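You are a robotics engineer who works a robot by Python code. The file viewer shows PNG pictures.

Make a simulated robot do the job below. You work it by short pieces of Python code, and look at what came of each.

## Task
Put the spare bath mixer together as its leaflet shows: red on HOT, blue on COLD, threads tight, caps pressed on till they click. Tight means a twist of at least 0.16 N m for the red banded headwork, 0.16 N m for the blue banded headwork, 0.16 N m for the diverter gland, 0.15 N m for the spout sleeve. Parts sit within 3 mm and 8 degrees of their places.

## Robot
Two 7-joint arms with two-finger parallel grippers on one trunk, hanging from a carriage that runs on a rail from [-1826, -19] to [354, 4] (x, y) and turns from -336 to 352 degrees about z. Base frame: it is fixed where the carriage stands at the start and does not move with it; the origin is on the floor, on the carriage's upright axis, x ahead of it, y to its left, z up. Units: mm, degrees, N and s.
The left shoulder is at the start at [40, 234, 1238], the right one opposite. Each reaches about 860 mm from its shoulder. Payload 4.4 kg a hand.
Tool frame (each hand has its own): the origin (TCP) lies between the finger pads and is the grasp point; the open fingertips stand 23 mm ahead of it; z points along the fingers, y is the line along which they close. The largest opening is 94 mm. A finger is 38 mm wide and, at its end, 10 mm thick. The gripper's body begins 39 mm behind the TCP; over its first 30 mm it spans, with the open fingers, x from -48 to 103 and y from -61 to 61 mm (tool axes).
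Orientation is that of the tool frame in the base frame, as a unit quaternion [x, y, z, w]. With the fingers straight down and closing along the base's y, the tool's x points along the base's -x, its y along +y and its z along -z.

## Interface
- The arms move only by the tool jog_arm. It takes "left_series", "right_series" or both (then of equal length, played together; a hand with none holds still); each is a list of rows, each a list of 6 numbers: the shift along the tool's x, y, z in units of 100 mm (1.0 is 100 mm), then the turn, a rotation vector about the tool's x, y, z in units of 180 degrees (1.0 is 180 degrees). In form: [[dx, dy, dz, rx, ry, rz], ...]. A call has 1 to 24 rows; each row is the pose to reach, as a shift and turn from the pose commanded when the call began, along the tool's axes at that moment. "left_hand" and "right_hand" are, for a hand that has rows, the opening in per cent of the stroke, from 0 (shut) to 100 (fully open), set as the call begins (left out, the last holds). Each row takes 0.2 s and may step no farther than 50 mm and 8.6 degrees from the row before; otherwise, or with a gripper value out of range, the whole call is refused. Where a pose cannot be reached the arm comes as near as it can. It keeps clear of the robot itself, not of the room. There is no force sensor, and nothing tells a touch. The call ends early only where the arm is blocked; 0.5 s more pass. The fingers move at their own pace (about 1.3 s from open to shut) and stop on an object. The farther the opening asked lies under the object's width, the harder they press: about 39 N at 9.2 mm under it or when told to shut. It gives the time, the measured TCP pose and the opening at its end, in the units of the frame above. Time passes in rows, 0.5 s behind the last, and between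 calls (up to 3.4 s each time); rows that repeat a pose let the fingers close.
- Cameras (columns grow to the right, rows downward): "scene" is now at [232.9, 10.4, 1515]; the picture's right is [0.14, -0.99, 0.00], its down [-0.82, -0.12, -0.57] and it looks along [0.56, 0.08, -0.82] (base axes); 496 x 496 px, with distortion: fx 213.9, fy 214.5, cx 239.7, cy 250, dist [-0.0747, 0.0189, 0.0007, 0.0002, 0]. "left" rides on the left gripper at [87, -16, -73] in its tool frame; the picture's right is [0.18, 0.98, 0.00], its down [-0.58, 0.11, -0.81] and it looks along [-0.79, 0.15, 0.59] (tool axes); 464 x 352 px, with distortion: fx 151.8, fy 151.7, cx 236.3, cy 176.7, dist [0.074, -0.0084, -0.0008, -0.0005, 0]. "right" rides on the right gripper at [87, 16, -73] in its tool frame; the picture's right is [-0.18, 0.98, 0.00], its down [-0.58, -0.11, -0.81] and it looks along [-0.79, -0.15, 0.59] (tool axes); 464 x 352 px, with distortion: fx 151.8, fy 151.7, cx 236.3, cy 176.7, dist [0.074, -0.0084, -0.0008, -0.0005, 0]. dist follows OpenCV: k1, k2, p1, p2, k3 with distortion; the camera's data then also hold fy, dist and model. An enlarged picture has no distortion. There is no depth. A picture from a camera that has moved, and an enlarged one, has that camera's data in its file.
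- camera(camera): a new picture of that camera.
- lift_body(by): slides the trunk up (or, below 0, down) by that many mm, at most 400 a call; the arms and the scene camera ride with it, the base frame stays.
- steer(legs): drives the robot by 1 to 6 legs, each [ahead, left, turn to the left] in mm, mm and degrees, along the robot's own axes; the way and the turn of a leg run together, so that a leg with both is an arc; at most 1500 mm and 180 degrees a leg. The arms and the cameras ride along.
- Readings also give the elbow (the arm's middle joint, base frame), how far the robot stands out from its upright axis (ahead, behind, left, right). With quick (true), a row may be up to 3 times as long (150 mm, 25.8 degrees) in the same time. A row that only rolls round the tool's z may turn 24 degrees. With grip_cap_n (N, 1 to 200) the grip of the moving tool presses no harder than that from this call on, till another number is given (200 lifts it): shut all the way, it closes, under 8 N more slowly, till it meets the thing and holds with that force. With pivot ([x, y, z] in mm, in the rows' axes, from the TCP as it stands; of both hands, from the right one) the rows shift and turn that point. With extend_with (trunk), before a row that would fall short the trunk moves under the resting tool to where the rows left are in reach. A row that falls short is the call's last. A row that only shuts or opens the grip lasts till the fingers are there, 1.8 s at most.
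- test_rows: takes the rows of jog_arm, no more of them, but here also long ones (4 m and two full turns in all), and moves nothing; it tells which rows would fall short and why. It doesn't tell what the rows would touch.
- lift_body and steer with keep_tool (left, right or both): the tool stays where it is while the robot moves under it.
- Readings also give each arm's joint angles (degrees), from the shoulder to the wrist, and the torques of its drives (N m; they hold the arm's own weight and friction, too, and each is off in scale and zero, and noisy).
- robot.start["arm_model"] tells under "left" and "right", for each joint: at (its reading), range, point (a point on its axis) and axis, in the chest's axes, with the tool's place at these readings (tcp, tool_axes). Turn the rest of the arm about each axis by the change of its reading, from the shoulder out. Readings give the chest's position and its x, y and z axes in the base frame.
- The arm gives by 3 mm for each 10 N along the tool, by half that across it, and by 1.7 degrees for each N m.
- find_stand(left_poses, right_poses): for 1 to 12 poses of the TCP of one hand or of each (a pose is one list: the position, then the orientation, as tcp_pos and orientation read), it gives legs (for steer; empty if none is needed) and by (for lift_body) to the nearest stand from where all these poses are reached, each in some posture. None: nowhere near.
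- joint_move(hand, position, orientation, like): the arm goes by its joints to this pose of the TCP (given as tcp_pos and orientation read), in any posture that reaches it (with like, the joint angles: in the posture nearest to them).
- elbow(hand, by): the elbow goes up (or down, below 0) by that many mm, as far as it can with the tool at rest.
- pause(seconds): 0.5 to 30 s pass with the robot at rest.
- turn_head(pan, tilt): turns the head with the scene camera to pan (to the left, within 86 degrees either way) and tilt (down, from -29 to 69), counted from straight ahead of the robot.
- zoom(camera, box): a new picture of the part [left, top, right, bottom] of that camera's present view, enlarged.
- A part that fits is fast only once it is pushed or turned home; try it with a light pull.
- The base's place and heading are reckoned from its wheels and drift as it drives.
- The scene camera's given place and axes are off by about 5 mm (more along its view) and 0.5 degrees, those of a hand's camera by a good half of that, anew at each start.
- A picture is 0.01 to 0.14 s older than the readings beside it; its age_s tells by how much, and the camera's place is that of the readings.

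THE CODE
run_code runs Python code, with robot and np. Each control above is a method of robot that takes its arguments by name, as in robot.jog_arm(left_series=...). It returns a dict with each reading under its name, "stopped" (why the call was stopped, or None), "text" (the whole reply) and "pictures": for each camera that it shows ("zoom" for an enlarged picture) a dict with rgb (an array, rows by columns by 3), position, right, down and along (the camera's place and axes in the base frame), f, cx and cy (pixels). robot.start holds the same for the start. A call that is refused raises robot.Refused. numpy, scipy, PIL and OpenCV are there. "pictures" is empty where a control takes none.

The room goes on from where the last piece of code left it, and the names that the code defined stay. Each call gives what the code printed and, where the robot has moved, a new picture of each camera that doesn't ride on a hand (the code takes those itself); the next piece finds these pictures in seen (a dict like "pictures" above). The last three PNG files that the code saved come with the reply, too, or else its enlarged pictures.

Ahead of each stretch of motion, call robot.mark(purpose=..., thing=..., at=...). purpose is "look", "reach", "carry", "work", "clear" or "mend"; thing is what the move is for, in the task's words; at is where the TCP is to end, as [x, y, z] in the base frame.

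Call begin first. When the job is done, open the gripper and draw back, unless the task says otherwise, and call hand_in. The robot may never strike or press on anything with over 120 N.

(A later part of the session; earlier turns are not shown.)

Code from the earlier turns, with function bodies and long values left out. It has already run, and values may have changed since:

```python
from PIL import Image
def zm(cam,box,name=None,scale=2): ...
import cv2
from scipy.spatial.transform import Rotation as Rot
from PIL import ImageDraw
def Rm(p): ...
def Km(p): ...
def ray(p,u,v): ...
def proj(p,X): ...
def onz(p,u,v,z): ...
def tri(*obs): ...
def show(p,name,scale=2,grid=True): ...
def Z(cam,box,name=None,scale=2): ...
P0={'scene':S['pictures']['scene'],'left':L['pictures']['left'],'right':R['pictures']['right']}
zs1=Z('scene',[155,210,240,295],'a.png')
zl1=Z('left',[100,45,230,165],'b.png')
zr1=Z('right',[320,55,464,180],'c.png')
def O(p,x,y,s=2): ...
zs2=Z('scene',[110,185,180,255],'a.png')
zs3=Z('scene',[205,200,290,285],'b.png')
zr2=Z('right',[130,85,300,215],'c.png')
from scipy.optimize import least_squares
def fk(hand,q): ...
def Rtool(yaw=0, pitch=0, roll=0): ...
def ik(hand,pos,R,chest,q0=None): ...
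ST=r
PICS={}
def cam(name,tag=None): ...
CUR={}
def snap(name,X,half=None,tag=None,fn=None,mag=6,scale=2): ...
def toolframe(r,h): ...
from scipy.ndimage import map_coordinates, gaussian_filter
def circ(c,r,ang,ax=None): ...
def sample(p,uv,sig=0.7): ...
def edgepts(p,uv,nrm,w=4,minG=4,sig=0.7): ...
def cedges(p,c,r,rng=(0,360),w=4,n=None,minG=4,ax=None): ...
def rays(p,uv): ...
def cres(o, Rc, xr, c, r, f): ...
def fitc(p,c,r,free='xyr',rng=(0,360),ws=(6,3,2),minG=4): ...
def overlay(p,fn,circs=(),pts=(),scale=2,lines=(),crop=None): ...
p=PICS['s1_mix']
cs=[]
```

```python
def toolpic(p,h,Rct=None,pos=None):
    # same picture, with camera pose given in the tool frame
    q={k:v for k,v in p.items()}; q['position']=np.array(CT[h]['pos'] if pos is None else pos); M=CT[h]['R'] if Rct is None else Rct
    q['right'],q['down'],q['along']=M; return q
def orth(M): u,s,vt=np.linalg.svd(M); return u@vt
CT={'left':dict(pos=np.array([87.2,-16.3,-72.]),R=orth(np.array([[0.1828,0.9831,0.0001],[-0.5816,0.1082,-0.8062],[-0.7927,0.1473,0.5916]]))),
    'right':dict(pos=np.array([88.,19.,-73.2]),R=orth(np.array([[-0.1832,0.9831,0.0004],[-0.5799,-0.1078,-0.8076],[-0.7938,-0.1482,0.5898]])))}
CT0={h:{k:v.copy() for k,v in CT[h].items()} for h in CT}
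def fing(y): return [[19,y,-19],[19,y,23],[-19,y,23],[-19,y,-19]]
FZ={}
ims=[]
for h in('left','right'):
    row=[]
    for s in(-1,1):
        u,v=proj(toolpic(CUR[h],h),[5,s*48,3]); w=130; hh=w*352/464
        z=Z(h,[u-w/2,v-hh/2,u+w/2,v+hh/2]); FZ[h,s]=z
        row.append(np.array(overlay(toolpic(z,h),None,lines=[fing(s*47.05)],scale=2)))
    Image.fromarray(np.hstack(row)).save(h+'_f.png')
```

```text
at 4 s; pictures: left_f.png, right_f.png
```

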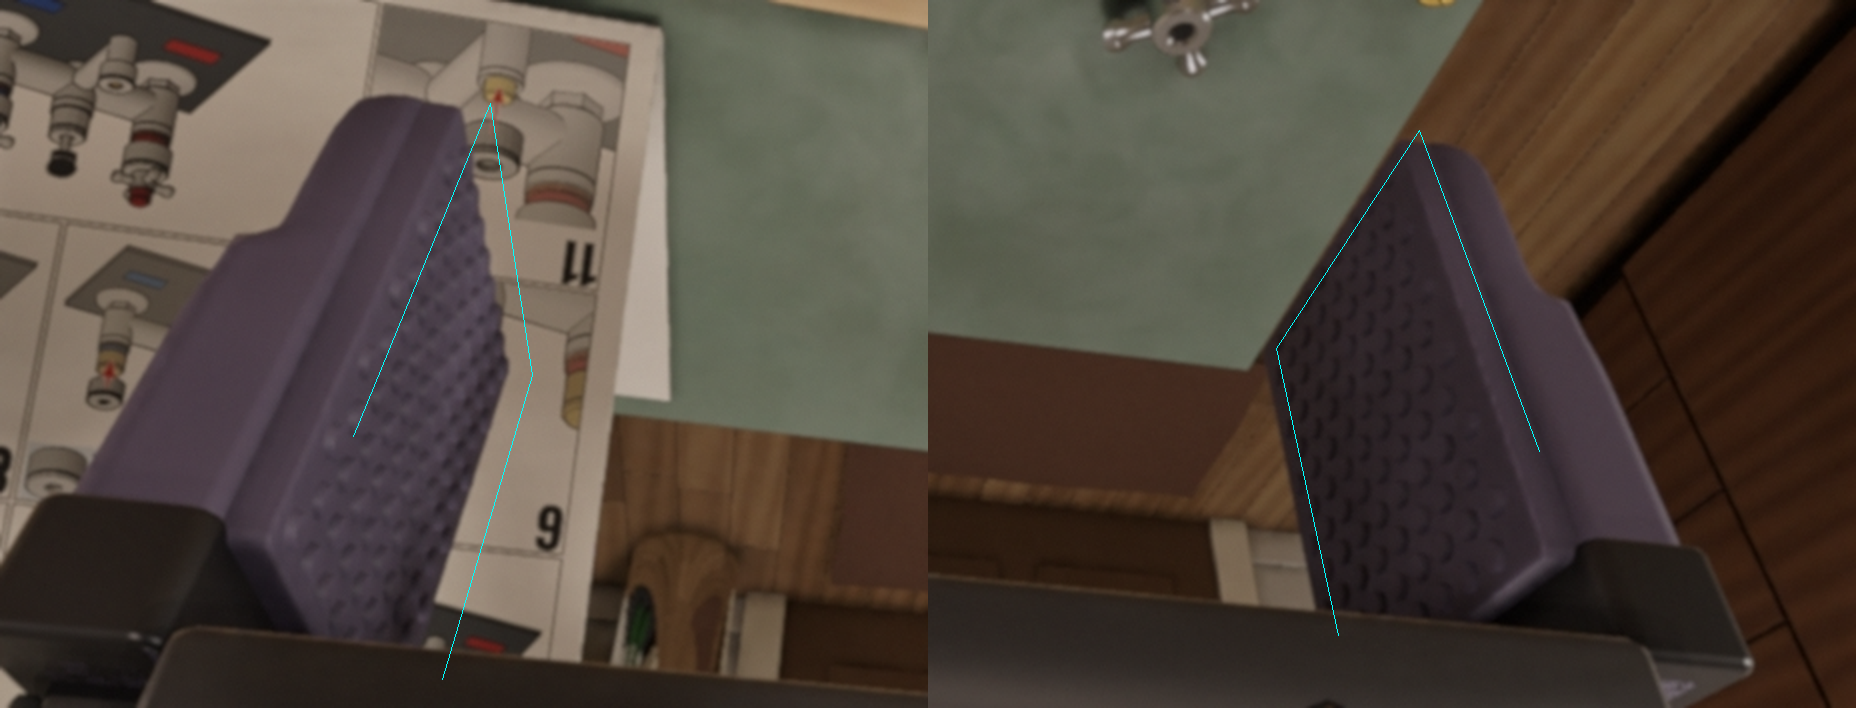

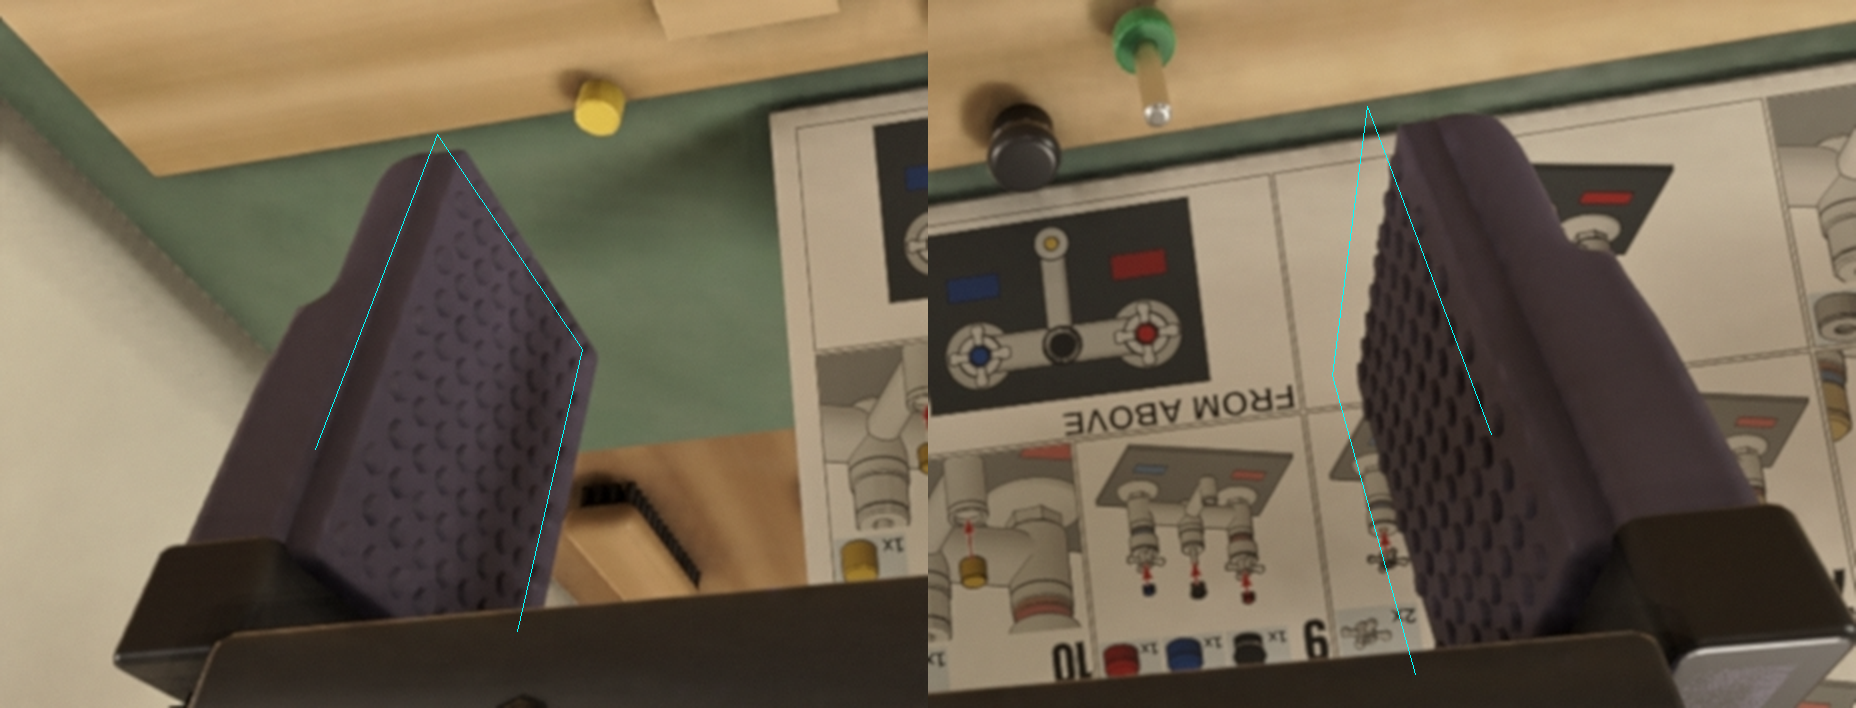

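```python
from scipy.interpolate import CubicSpline, PchipInterpolator
from scipy.spatial.transform import Slerp
CMD={'left':[np.array([770.2,358.6,1140.3]),Rtool(0.2)],'right':[np.array([736.5,-46.7,1122.5]),Rtool(0.17)]}
GR={'left':100,'right':100}; LOG=[]
def path_rows(h,pts,R1=None,n=None,vmax=42,wmax=7.5,blend=25,rot_span=(0,1),nmin=2):
    p0,R0=CMD[h]; R1=R0 if R1 is None else R1
    P=[p0]+[np.array(q,float) for q in pts]
    # polyline with rounded corners
    dense=[P[0]]
    for i in range(1,len(P)-1):
        a,b,c=P[i-1],P[i],P[i+1]; la,lc=np.linalg.norm(b-a),np.linalg.norm(c-b)
        if la<1e-6 or lc<1e-6: continue
        bl=blend[i-1] if np.ndim(blend) else blend
        ra=min(bl,la*(.5 if i>1 else .9)); rc=min(bl,lc*(.5 if i<len(P)-2 else .9))
        A=b+(a-b)/la*ra; C=b+(c-b)/lc*rc
        for t in np.linspace(0,1,12): dense.append((1-t)**2*A+2*t*(1-t)*b+t*t*C)
    dense.append(P[-1]); dense=np.array(dense); s=np.r_[0,np.cumsum(np.linalg.norm(np.diff(dense,axis=0),axis=1))]; Ltot=s[-1]
    rv=Rot.from_matrix(R0.T@R1).as_rotvec(); ang=np.degrees(np.linalg.norm(rv))
    def prof(n):
        k=np.arange(1,n+1); ra=max(1.,min(3.,n/3)); w=np.minimum(1,np.minimum(k-.35,n+.65-k)/ra); return np.cumsum(w)/w.sum()
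    def rp(u): return np.clip((u-rot_span[0])/(rot_span[1]-rot_span[0]),0,1)
    if n is None:
        n=nmin
        while True:
            u=np.r_[0,prof(n)]
            if np.diff(u).max()*Ltot<=vmax and np.diff(rp(u)).max()*ang<=wmax: break
            n+=1
    u=prof(n); rows=[]
    for ui in u:
        q=np.array([np.interp(ui*Ltot,s,dense[:,k]) for k in range(3)])
        rows.append(list(R0.T@(q-p0)/100)+list(rv*rp(ui)/np.pi))
    return [[float(x) for x in r] for r in rows]
def send(rows,grip={},cap=None,quiet=False,**kw):
    global ST
    a={h+'_series':rows[h] for h in rows}
    for h,g in grip.items(): a[h+'_hand']=float(np.clip(g/0.941,0,100)); GR[h]=g
    if cap is not None: a['grip_cap_n']=cap
    r=robot.jog_arm(**a,**kw); ST=r
    for h in rows:
        p0,R0=CMD[h]; l=np.array(rows[h][-1]); 
        CMD[h]=[p0+R0@l[:3]*100,R0@Rot.from_rotvec(l[3:]*np.pi).as_matrix()]
        t,Rr=toolframe(r,h); LOG.append((h,r['time'],CMD[h][0].copy(),CMD[h][1].copy(),t,Rr,r[h+'_grip_width'],r[h+'_joint angles'],r[h+'_joint torques']))
        if not quiet: print(h,'t',r['time'],'cmd',CMD[h][0].round(1),'read-cmd',(t-CMD[h][0]).round(1),'rot',np.degrees(Rot.from_matrix(Rr@CMD[h][1].T).as_rotvec()).round(2),'grip',r[h+'_grip_width'],'\n    q',r[h+'_joint angles'],'tq',r[h+'_joint torques'])
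    if r['stopped']: print('STOPPED',r['stopped'],r['text'])
    return r
def go(h,pts,R1=None,grip=None,cap=None,hold=0,**kw):
    if np.ndim(pts)==1: pts=[pts]
    rows=path_rows(h,pts,R1,**kw); rows+=[rows[-1]]*hold
    assert len(rows)<=24,len(rows)
    return send({h:rows},{} if grip is None else {h:grip},cap)
def go2(l,r,grip={},cap=None):
    nl=len(path_rows('left',**l)); nr=len(path_rows('right',**r)); n=max(nl,nr); assert n<=24,n
    return send({'left':path_rows('left',n=n,**l),'right':path_rows('right',n=n,**r)},grip,cap)
def test(h,pts,R1=None,**kw):
    if np.ndim(pts)==1: pts=[pts]
    print(robot.test_rows(**{h+'_series':path_rows(h,pts,R1,**kw)})['text'])
pa=PICS['s1_a']
print('seatA',onz(*O(pa,410,407),881),'seatB',onz(*O(pa,673,892),881))
p=snap('scene',[604,-317,880],mag=12,fn='a.png'); 
print('spring',onz(*O(Z('scene',[0,0,496,496]),0,0),881) if 0 else '')
test('left',[[633,296,1000]],Rtool(0)); test('right',[[604,-317,1010]],Rtool(0))
```

```text
seatA [633.52 300.54 881.  ] seatB [532.41 192.49 881.  ]
spring 
every row is in reach
every row is in reach
at 4 s; pictures: scene, a.png
```

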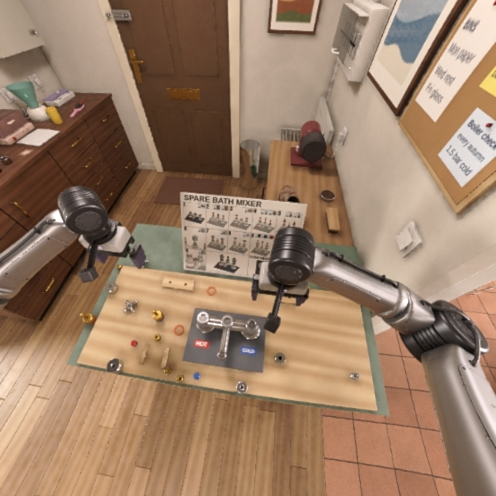

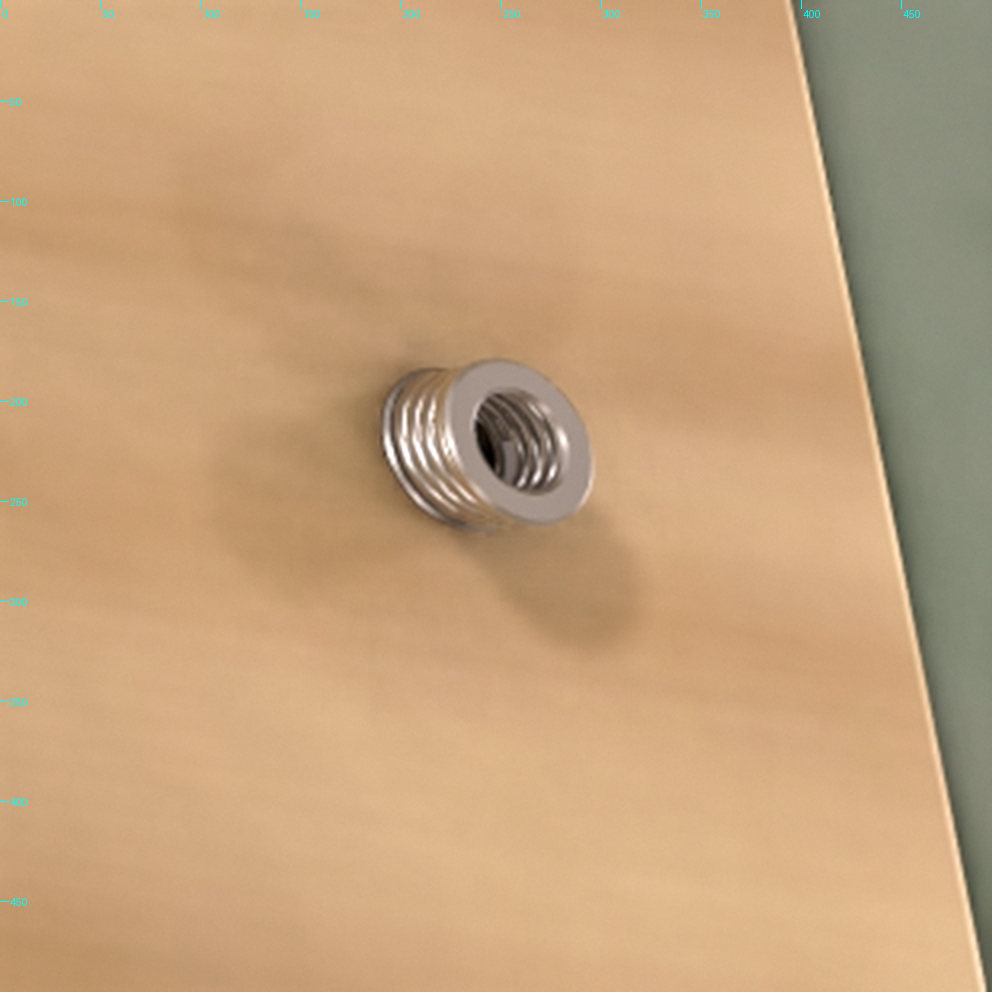

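```python
print(onz(*O(p,519,440),887))
robot.mark(purpose='reach',thing='brass valve seat (left hand) and spring (right hand)',at=[632,299,990])
r=go2(dict(pts=[[632,299,990]],R1=Rtool(0)),dict(pts=[[603,-317,1000]],R1=Rtool(0)),grip={'left':46,'right':46})
for n in ('scene','left','right'): cam(n,'s2_'+n)
for h in('left','right'):
    print(h,CMD[h][1].T@(CUR[h]['position']-CMD[h][0]), (Rm(CUR[h])@CMD[h][1]).round(4).tolist())
show(CUR['left'],'b.png'); show(CUR['right'],'c.png')
```

```text
[ 609.66 -318.35  887.  ]
left t 6.8 cmd [632. 299. 990.] read-cmd [-0.2  0.8  0.3] rot [0.11 0.   0.23] grip 45.7 
    q [37.3, 65.8, -61.8, 131.3, 61.2, -87.2, 61.1] tq [13.74, 10.81, 4.13, 6.46, 0.04, 0.16, -0.02]
right t 6.8 cmd [ 603. -317. 1000.] read-cmd [-0.1 -0.3 -0.5] rot [-0.23 -0.11  0.23] grip 46.2 
    q [53.6, 75.4, -82.5, 136.0, 63.1, -77.5, 62.9] tq [11.37, 9.26, 6.89, 1.97, 0.19, 0.17, 0.19]
left [ 88.3 -16.8 -72.3] [[0.1884, 0.9821, -0.0025], [-0.578, 0.1088, -0.8087], [-0.794, 0.1539, 0.5882]]
right [ 88.   16.9 -73.4] [[-0.1797, 0.9837, -0.001], [-0.5795, -0.1067, -0.808], [-0.7949, -0.1446, 0.5892]]
at 7 s; pictures: scene, b.png, c.png
```

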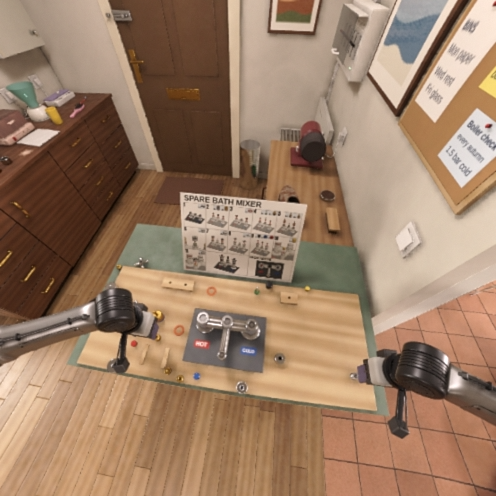

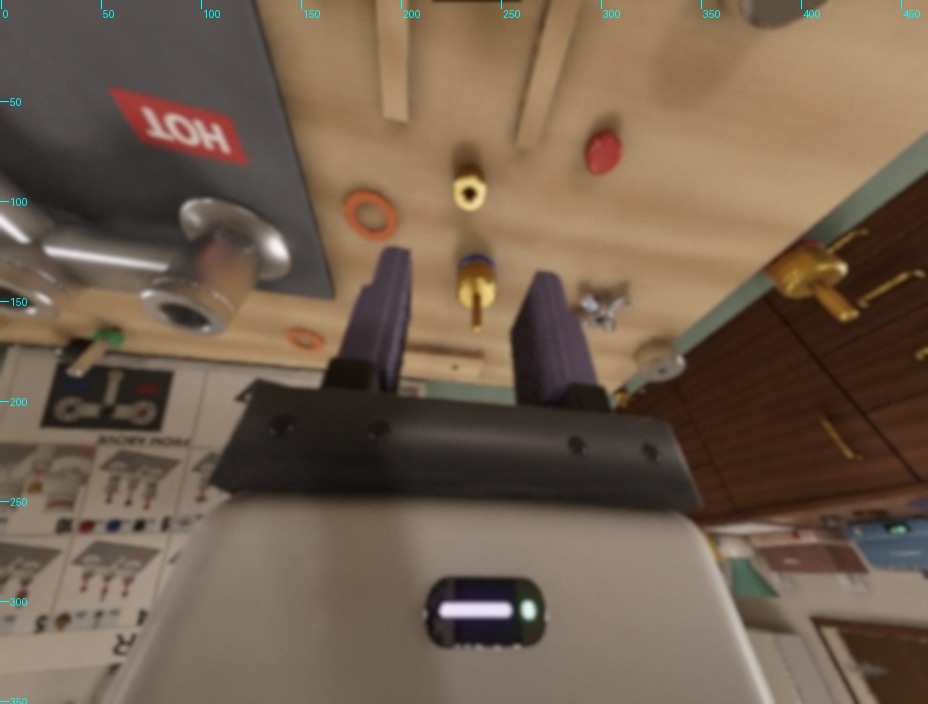

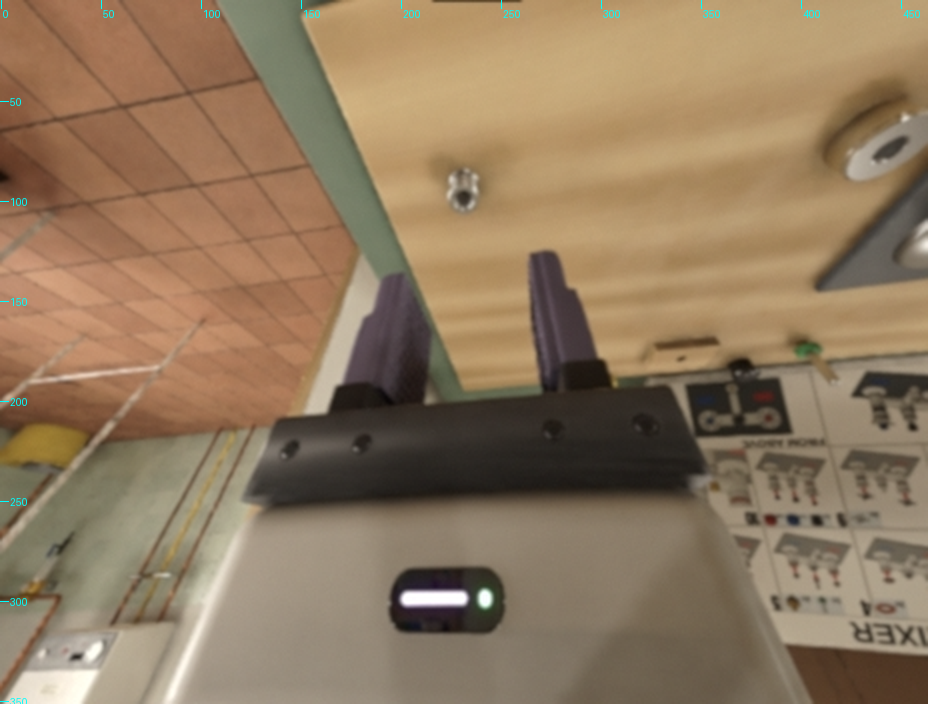

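```python
def virt(z,X,half,N=440,up=(0,0,1)):
    o=np.array(z['position'],float); a=np.array(X,float)-o; D=np.linalg.norm(a); a/=D
    up=np.array(up,float)
    if z.get('cam')=='scene' and abs(up[2])==1: up=np.array([1.,0,0.])
    rt=np.cross(a,up); rt/=np.linalg.norm(rt); dn=np.cross(a,rt); f=N/2*D/half
    q=dict(position=o,right=rt,down=dn,along=a,f=f,cx=N/2-.5,cy=N/2-.5,cam=z.get('cam'),src=z)
    Hm=Km(z)@Rm(z)@Rm(q).T@np.linalg.inv(Km(q))
    q['rgb']=cv2.warpPerspective(z['rgb'],Hm,(N,N),flags=cv2.INTER_CUBIC|cv2.WARP_INVERSE_MAP); return q
def rawzoom(name,X,half,p=None):
    p=CUR[name] if p is None else p; H,W=p['rgb'].shape[:2]; o=np.array(p['position']); a=np.array(X,float)-o; a/=np.linalg.norm(a)
    up=np.array([1.,0,0]) if name=='scene' else np.array([0,0,1.]); rt=np.cross(a,up); rt/=np.linalg.norm(rt); dn=np.cross(a,rt)
    uv=proj(p,[np.array(X)+half*(i*rt+j*dn) for i in(-1,1) for j in(-1,1)]); lo,hi=uv.min(0),uv.max(0); c=(lo+hi)/2
    w=min(W,max(hi[0]-lo[0],(hi[1]-lo[1])*W/H,W/7.)); h=w*H/W
    l=np.clip(c[0]-w/2,0,W-w); t=np.clip(c[1]-h/2,0,H-h); z=Z(name,[l,t,l+w,t+h]); z['cam']=name; return z
def view(name,X,half,tag=None,N=440):
    z=rawzoom(name,X,half); q=virt(z,X,half,N)
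    if tag: PICS[tag]=z; VIEW[tag]=q
    return q
VIEW={}
def sheet(fn,ims,cols=None):
    ims=[np.array(i) if not isinstance(i,dict) else np.array(overlay(i,None,scale=1)) for i in ims]
    cols=cols or len(ims); h=max(i.shape[0] for i in ims); w=max(i.shape[1] for i in ims); rows=(len(ims)+cols-1)//cols
    out=np.zeros((rows*h,cols*w,3),np.uint8)
    for k,i in enumerate(ims): out[k//cols*h:k//cols*h+i.shape[0],k%cols*w:k%cols*w+i.shape[1]]=i
    Image.fromarray(out).save(fn)
vs=[view('left',[633,300,873],18,'s2l_seatA'),view('left',[668,238,865],24,'s2l_ring1'),view('left',[701,154,940],28,'s2l_hot'),view('left',[700,317,890],40,'s2l_blue'),
    view('right',[608,-318,875],20,'s2r_spring'),view('left',[648,552,890],42,'s2l_red')]
sheet('a.png',vs,3)
vs=[view('left',[645,155,870],34,'s2l_label'),view('left',[607,358,870],16,'s2l_redcap'),view('left',[715,432,875],36,'s2l_h1'),view('right',[634,-95,872],24,'s2r_sleeve'),view('right',[843,-2,885],34,'s2r_pl'),view('left',[843,-2,885],34,'s2l_pl')]
sheet('b.png',vs,3)
snap('scene',[850,-90,875],tag='s2_far',fn='c.png',mag=6)
_=snap('scene',[660,80,930],tag='s2_mix');_=snap('scene',[850,480,870],tag='s2_d')
```

```text
at 7 s; pictures: a.png, b.png, c.png
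```

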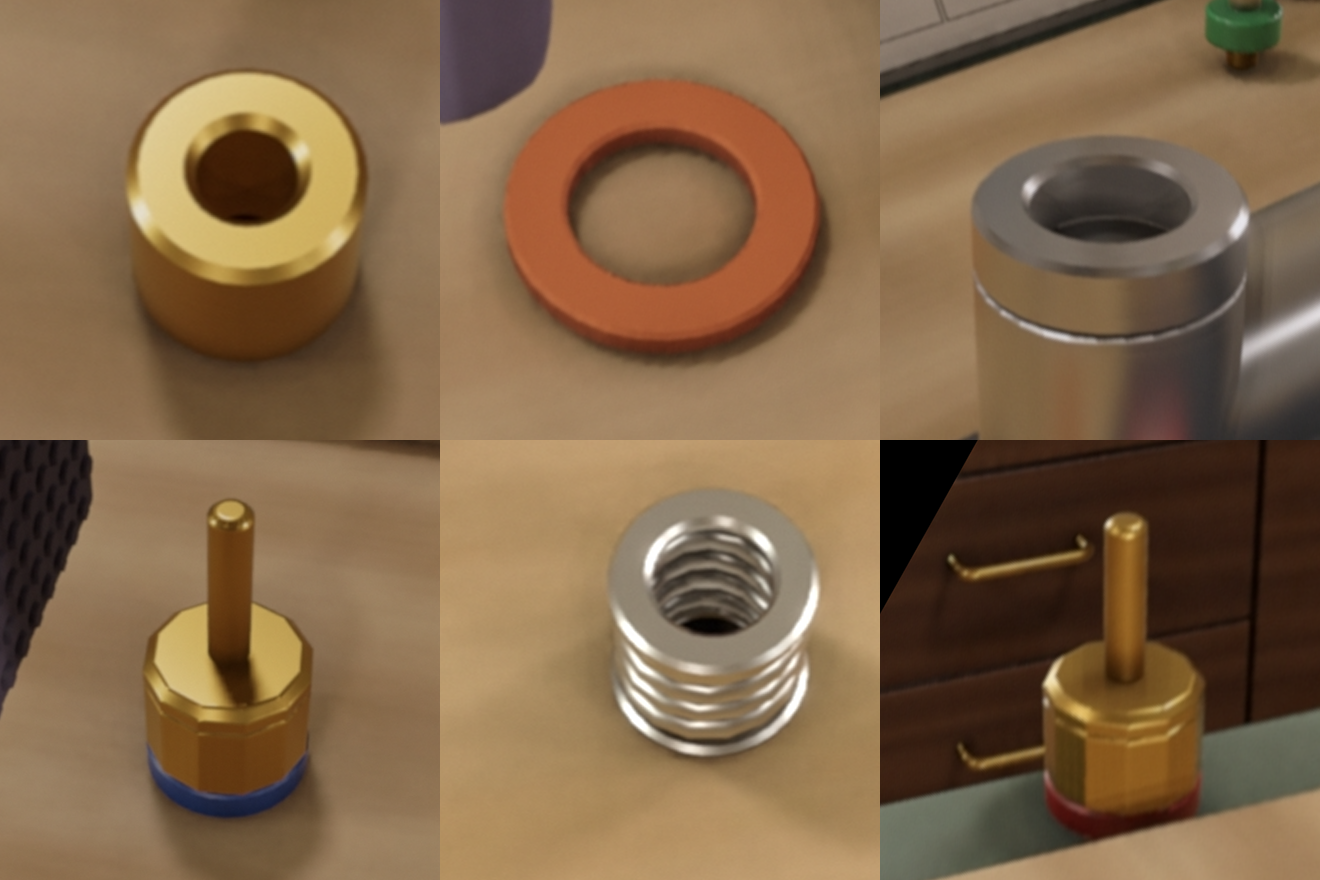

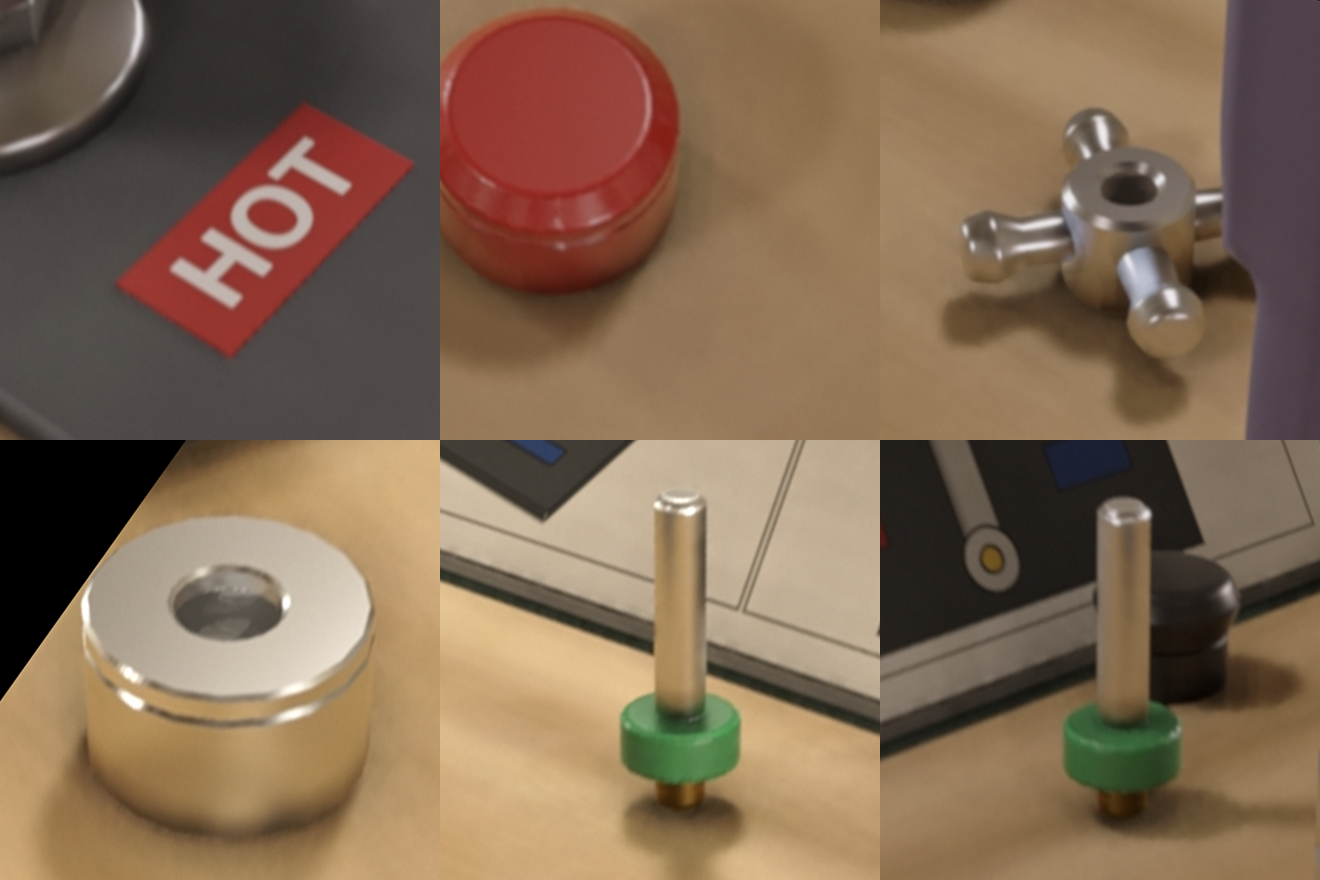

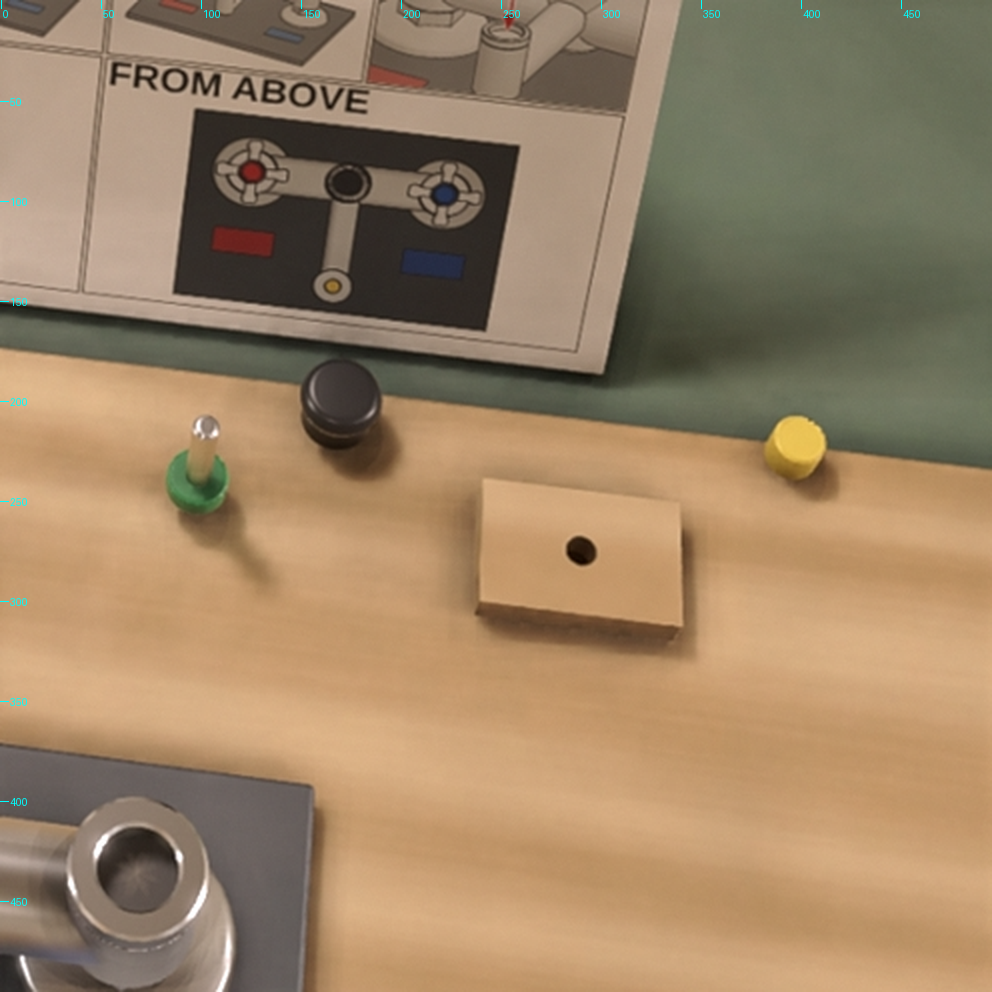

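```python
def grads(q,sig=1.2):
    g=q['rgb'].astype(np.float32); g=cv2.GaussianBlur(g,(0,0),sig)
    return cv2.Sobel(g,cv2.CV_32F,1,0,ksize=3)/8,cv2.Sobel(g,cv2.CV_32F,0,1,ksize=3)/8
def coarse(q,uv,nrm,S=50,cap=6,sig=1.6):
    gx,gy=grads(q,sig); H,W=gx.shape[:2]; pad=S+2
    gx=np.pad(gx,((pad,pad),(pad,pad),(0,0))); gy=np.pad(gy,((pad,pad),(pad,pad),(0,0))); acc=np.zeros((2*S+1,2*S+1))
    for (u,v),n in zip(np.round(uv).astype(int),nrm):
        if not(0<=u<W and 0<=v<H): continue
        a=gx[v+pad-S:v+pad+S+1,u+pad-S:u+pad+S+1]; b=gy[v+pad-S:v+pad+S+1,u+pad-S:u+pad+S+1]
        gn=np.linalg.norm(a*n[0]+b*n[1],axis=-1); gt=np.linalg.norm(-a*n[1]+b*n[0],axis=-1)
        acc+=np.clip(gn-1.5*gt,0,cap)**.7
    j,i=np.unravel_index(acc.argmax(),acc.shape); return np.array([i-S,j-S],float),acc.max()/len(uv)
def cpts(q,c,r,ang):
    uv=proj(q,circ(c,r,ang)); t=proj(q,circ(c,r,ang+1))-proj(q,circ(c,r,ang-1)); t/=np.linalg.norm(t,axis=1)[:,None]
    return uv,np.c_[t[:,1],-t[:,0]]
def findc(q,c,radii,S=60,ws=(4,2.5),fixr=False):
    c=np.array(c,float); ang=np.arange(0,360,6.); best=None
    if S:
        for sc in (0.97,0.985,1,1.015,1.03):
            U=[cpts(q,c,r*sc,ang) for r in radii]; d,s=coarse(q,np.vstack([u[0] for u in U]),np.vstack([u[1] for u in U]),S)
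            if best is None or s>best[0]: best=(s,d,sc)
        c=onz(q,*(proj(q,c)+best[1]),c[2]); rr=np.array(radii)*best[2]
    else: rr=np.array(radii,float)
    o=np.array(q['position']); Rc=Rm(q)
    for w in ws:
        X=[rays(q,cedges(q,c,r,w=w,minG=1.5)) for r in rr]
        def f(x): return np.concatenate([cres(o,Rc,xr,np.r_[x[:2],c[2]],r,q['f']) for xr,r in zip(X,x[2:])])
        s=least_squares(f,np.r_[c[:2],rr],loss='cauchy',f_scale=0.7); c[:2]=s.x[:2]; rr=s.x[2:]
    return c,rr,float(np.median(np.abs(s.fun)))
LM={'seatA':([633.5,299.5,879],[8.9,5.1]),'ring1':([668,238,866],[17,10.2]),'ring2':([821,163,866],[17,10.2]),'hot':([701.4,154,943],[17,11.3]),'mid':([702.2,79,943],[17,11.3]),'cold':([703.1,4.2,943],[17,11.3]),
 'spring':([609,-318,887],[8.7,5.6]),'sleeve':([636,-95,882],[15,6.6]),'h1':([716,432,884],[9.5,5.3]),'seatB':([532.5,192,879],[8.9,5.1])}
for k,z in dict(s0_a=zs1,s0_b=zs2,s0_mix=zs3).items(): z['cam']='scene'; PICS[k]=z
zl1['cam']='left';PICS['s0l_a']=zl1
for k,z in dict(s0r_a=zr1,s0r_b=zr2).items(): z['cam']='right'; PICS[k]=z
def inview(z,c,r):
    if (np.array(c)-z['position'])@z['along']<20: return False
    uv=proj(z,circ(c,r,np.arange(0,360,30.))); H,W=z['rgb'].shape[:2]; return (uv>2).all() and (uv[:,0]<W-2).all() and (uv[:,1]<H-2).all()
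view('left',[821,163,866],25,'s2l_ring2'); view('left',[702,79,943],28,'s2l_mid'); view('right',[703,4,943],28,'s2r_cold')
cands=[];ims=[]
for t,z in PICS.items():
    if z.get('dist') is not None: continue
    for k,(c,rr) in LM.items():
        if inview(z,c,rr[0]):
            q=virt(z,c,rr[0]+9,N=220); cc,r2,e=findc(q,c,rr,S=32,ws=(3,2)); cands.append((t,k,cc,r2,e))
            im=overlay(q,None,[np.r_[cc,r] for r in r2],scale=1); ImageDraw.Draw(im).text((2,2),'%d %s %s'%(len(cands)-1,t,k),fill=(255,255,0)); ims.append(im)
            print(len(cands)-1,t,k,cc,r2,round(e,2))
sheet('a.png',ims[:24],6); 
if len(ims)>24: sheet('b.png',ims[24:],6)
```

```text
0 s1_mix hot [701.89 154.17 943.  ] [17.08 11.49] 0.34
1 s1_mix mid [702.36  78.98 943.  ] [17.97 11.24] 0.2
2 s1_mix cold [703.39   4.17 943.  ] [16.85 11.47] 0.23
3 s1r_cold cold [706.88   3.27 943.  ] [16.81 11.39] 0.18
4 s1_a seatA [634.47 302.33 879.  ] [9.11 5.16] 0.45
5 s1_a ring1 [669.87 239.94 866.  ] [17.41 10.55] 0.37
6 s1_a h1 [718.32 432.87 884.  ] [9.74 5.66] 0.5
7 s1_a seatB [532.53 194.03 879.  ] [9.14 4.92] 0.31
8 s1_b seatA [634.47 302.42 879.  ] [9.1  5.07] 0.51
9 s1_b h1 [718.26 432.77 884.  ] [9.67 5.17] 0.33
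10 s1_c cold [703.93   3.9  943.  ] [17.3  11.36] 0.53
11 s1_c spring [ 609.49 -318.37  887.  ] [8.53 5.56] 0.55
12 s1_c sleeve [630.81 -94.64 882.  ] [15.2   6.29] 0.49
13 s1_d h1 [718.28 432.77 884.  ] [9.74 5.66] 0.42
14 s1_e ring2 [823.46 162.59 866.  ] [17.51 10.51] 0.42
15 s1_e hot [701.55 153.16 943.  ] [17.43 11.09] 0.45
16 s1_f sleeve [630.67 -94.13 882.  ] [14.94  6.69] 0.27
17 s1_g spring [ 609.49 -318.2   887.  ] [8.88 5.54] 0.46
18 s1l_ring2 ring2 [822.92 161.45 866.  ] [17.22 10.38] 0.18
19 s1l_h1 h1 [720.01 429.42 884.  ] [9.36 5.23] 0.39
20 s1r_ring2 ring2 [826.54 158.94 866.  ] [17.26 10.43] 0.17
21 s2l_seatA seatA [635.05 298.16 879.  ] [8.77 5.08] 0.16
22 s2l_ring1 ring1 [669.16 237.38 866.  ] [17.18 10.39] 0.2
23 s2l_hot hot [700.66 152.64 943.  ] [16.61 11.14] 0.21
24 s2r_spring spring [ 609.04 -323.12  887.  ] [9.04 5.52] 0.35
25 s2l_h1 h1 [716.89 427.26 884.  ] [9.59 5.65] 0.29
26 s2_far cold [703.47   4.46 943.  ] [16.89 11.44] 0.22
27 s2_mix hot [702.02 154.36 943.  ] [17.08 11.49] 0.32
28 s2_mix mid [702.56  79.23 943.  ] [18.01 11.33] 0.32
29 s2_mix cold [703.3    4.46 943.  ] [16.8  10.43] 0.37
30 s2_d h1 [717.89 428.8  884.  ] [9.39 4.86] 0.49
31 s0_a seatA [635.09 302.69 879.  ] [9.08 4.83] 0.37
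32 s0_a ring1 [669.76 240.25 866.  ] [17.44 10.7 ] 0.43
33 s0_a ring2 [823.33 163.33 866.  ] [17.45 10.63] 0.37
34 s0_a hot [702.27 154.86 943.  ] [17.18 11.34] 0.35
35 s0_a seatB [532.92 194.07 879.  ] [8.96 4.9 ] 0.26
36 s0_b seatA [635.26 302.79 879.  ] [9.01 4.89] 0.35
37 s0_b h1 [718.18 433.49 884.  ] [9.75 5.75] 0.41
38 s0_mix ring2 [823.37 162.92 866.  ] [17.4  10.64] 0.42
39 s0_mix hot [702.17 154.6  943.  ] [17.19 11.32] 0.31
40 s0_mix mid [702.9   78.94 943.  ] [17.21 11.45] 0.45
41 s0_mix cold [703.64   4.29 943.  ] [16.99 11.47] 0.39
42 s0l_a seatA [633.04 298.38 879.  ] [8.55 4.7 ] 0.51
43 s0l_a ring1 [667.48 237.62 866.  ] [16.95 10.33] 0.5
44 s0l_a hot [690.82 157.4  943.  ] [17.93 11.56] 0.32
45 s0l_a mid [699.29  79.37 943.  ] [16.76 10.89] 0.5
46 s0l_a seatB [532.8  191.26 879.  ] [9.03 5.07] 0.5
47 s0r_a seatA [640.05 298.87 879.  ] [8.68 4.95] 0.5
48 s0r_a ring1 [673.69 236.37 866.  ] [17.08 10.49] 0.51
49 s0r_a ring2 [834.76 165.82 866.  ] [17.07 10.76] 0.2
50 s0r_a hot [690.4 154.1 943. ] [17.45 12.57] 0.31
51 s0r_a h1 [718.25 426.15 884.  ] [9.39 5.75] 0.45
52 s0r_a seatB [537.96 191.76 879.  ] [8.75 4.97] 0.47
53 s0r_b cold [706.     3.41 943.  ] [16.72 10.65] 0.49
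54 s0r_b spring [ 606.47 -318.06  887.  ] [8.44 5.51] 0.56
55 s0r_b sleeve [634.43 -95.17 882.  ] [14.88  6.71] 0.57
56 s2l_ring2 ring2 [819.76 161.53 866.  ] [17.13 10.23] 0.21
57 s2l_mid ring2 [819.17 161.42 866.  ] [16.96 10.1 ] 0.45
58 s2l_mid hot [700.53 152.59 943.  ] [16.55 11.05] 0.35
at 7 s; pictures: a.png, b.png
```

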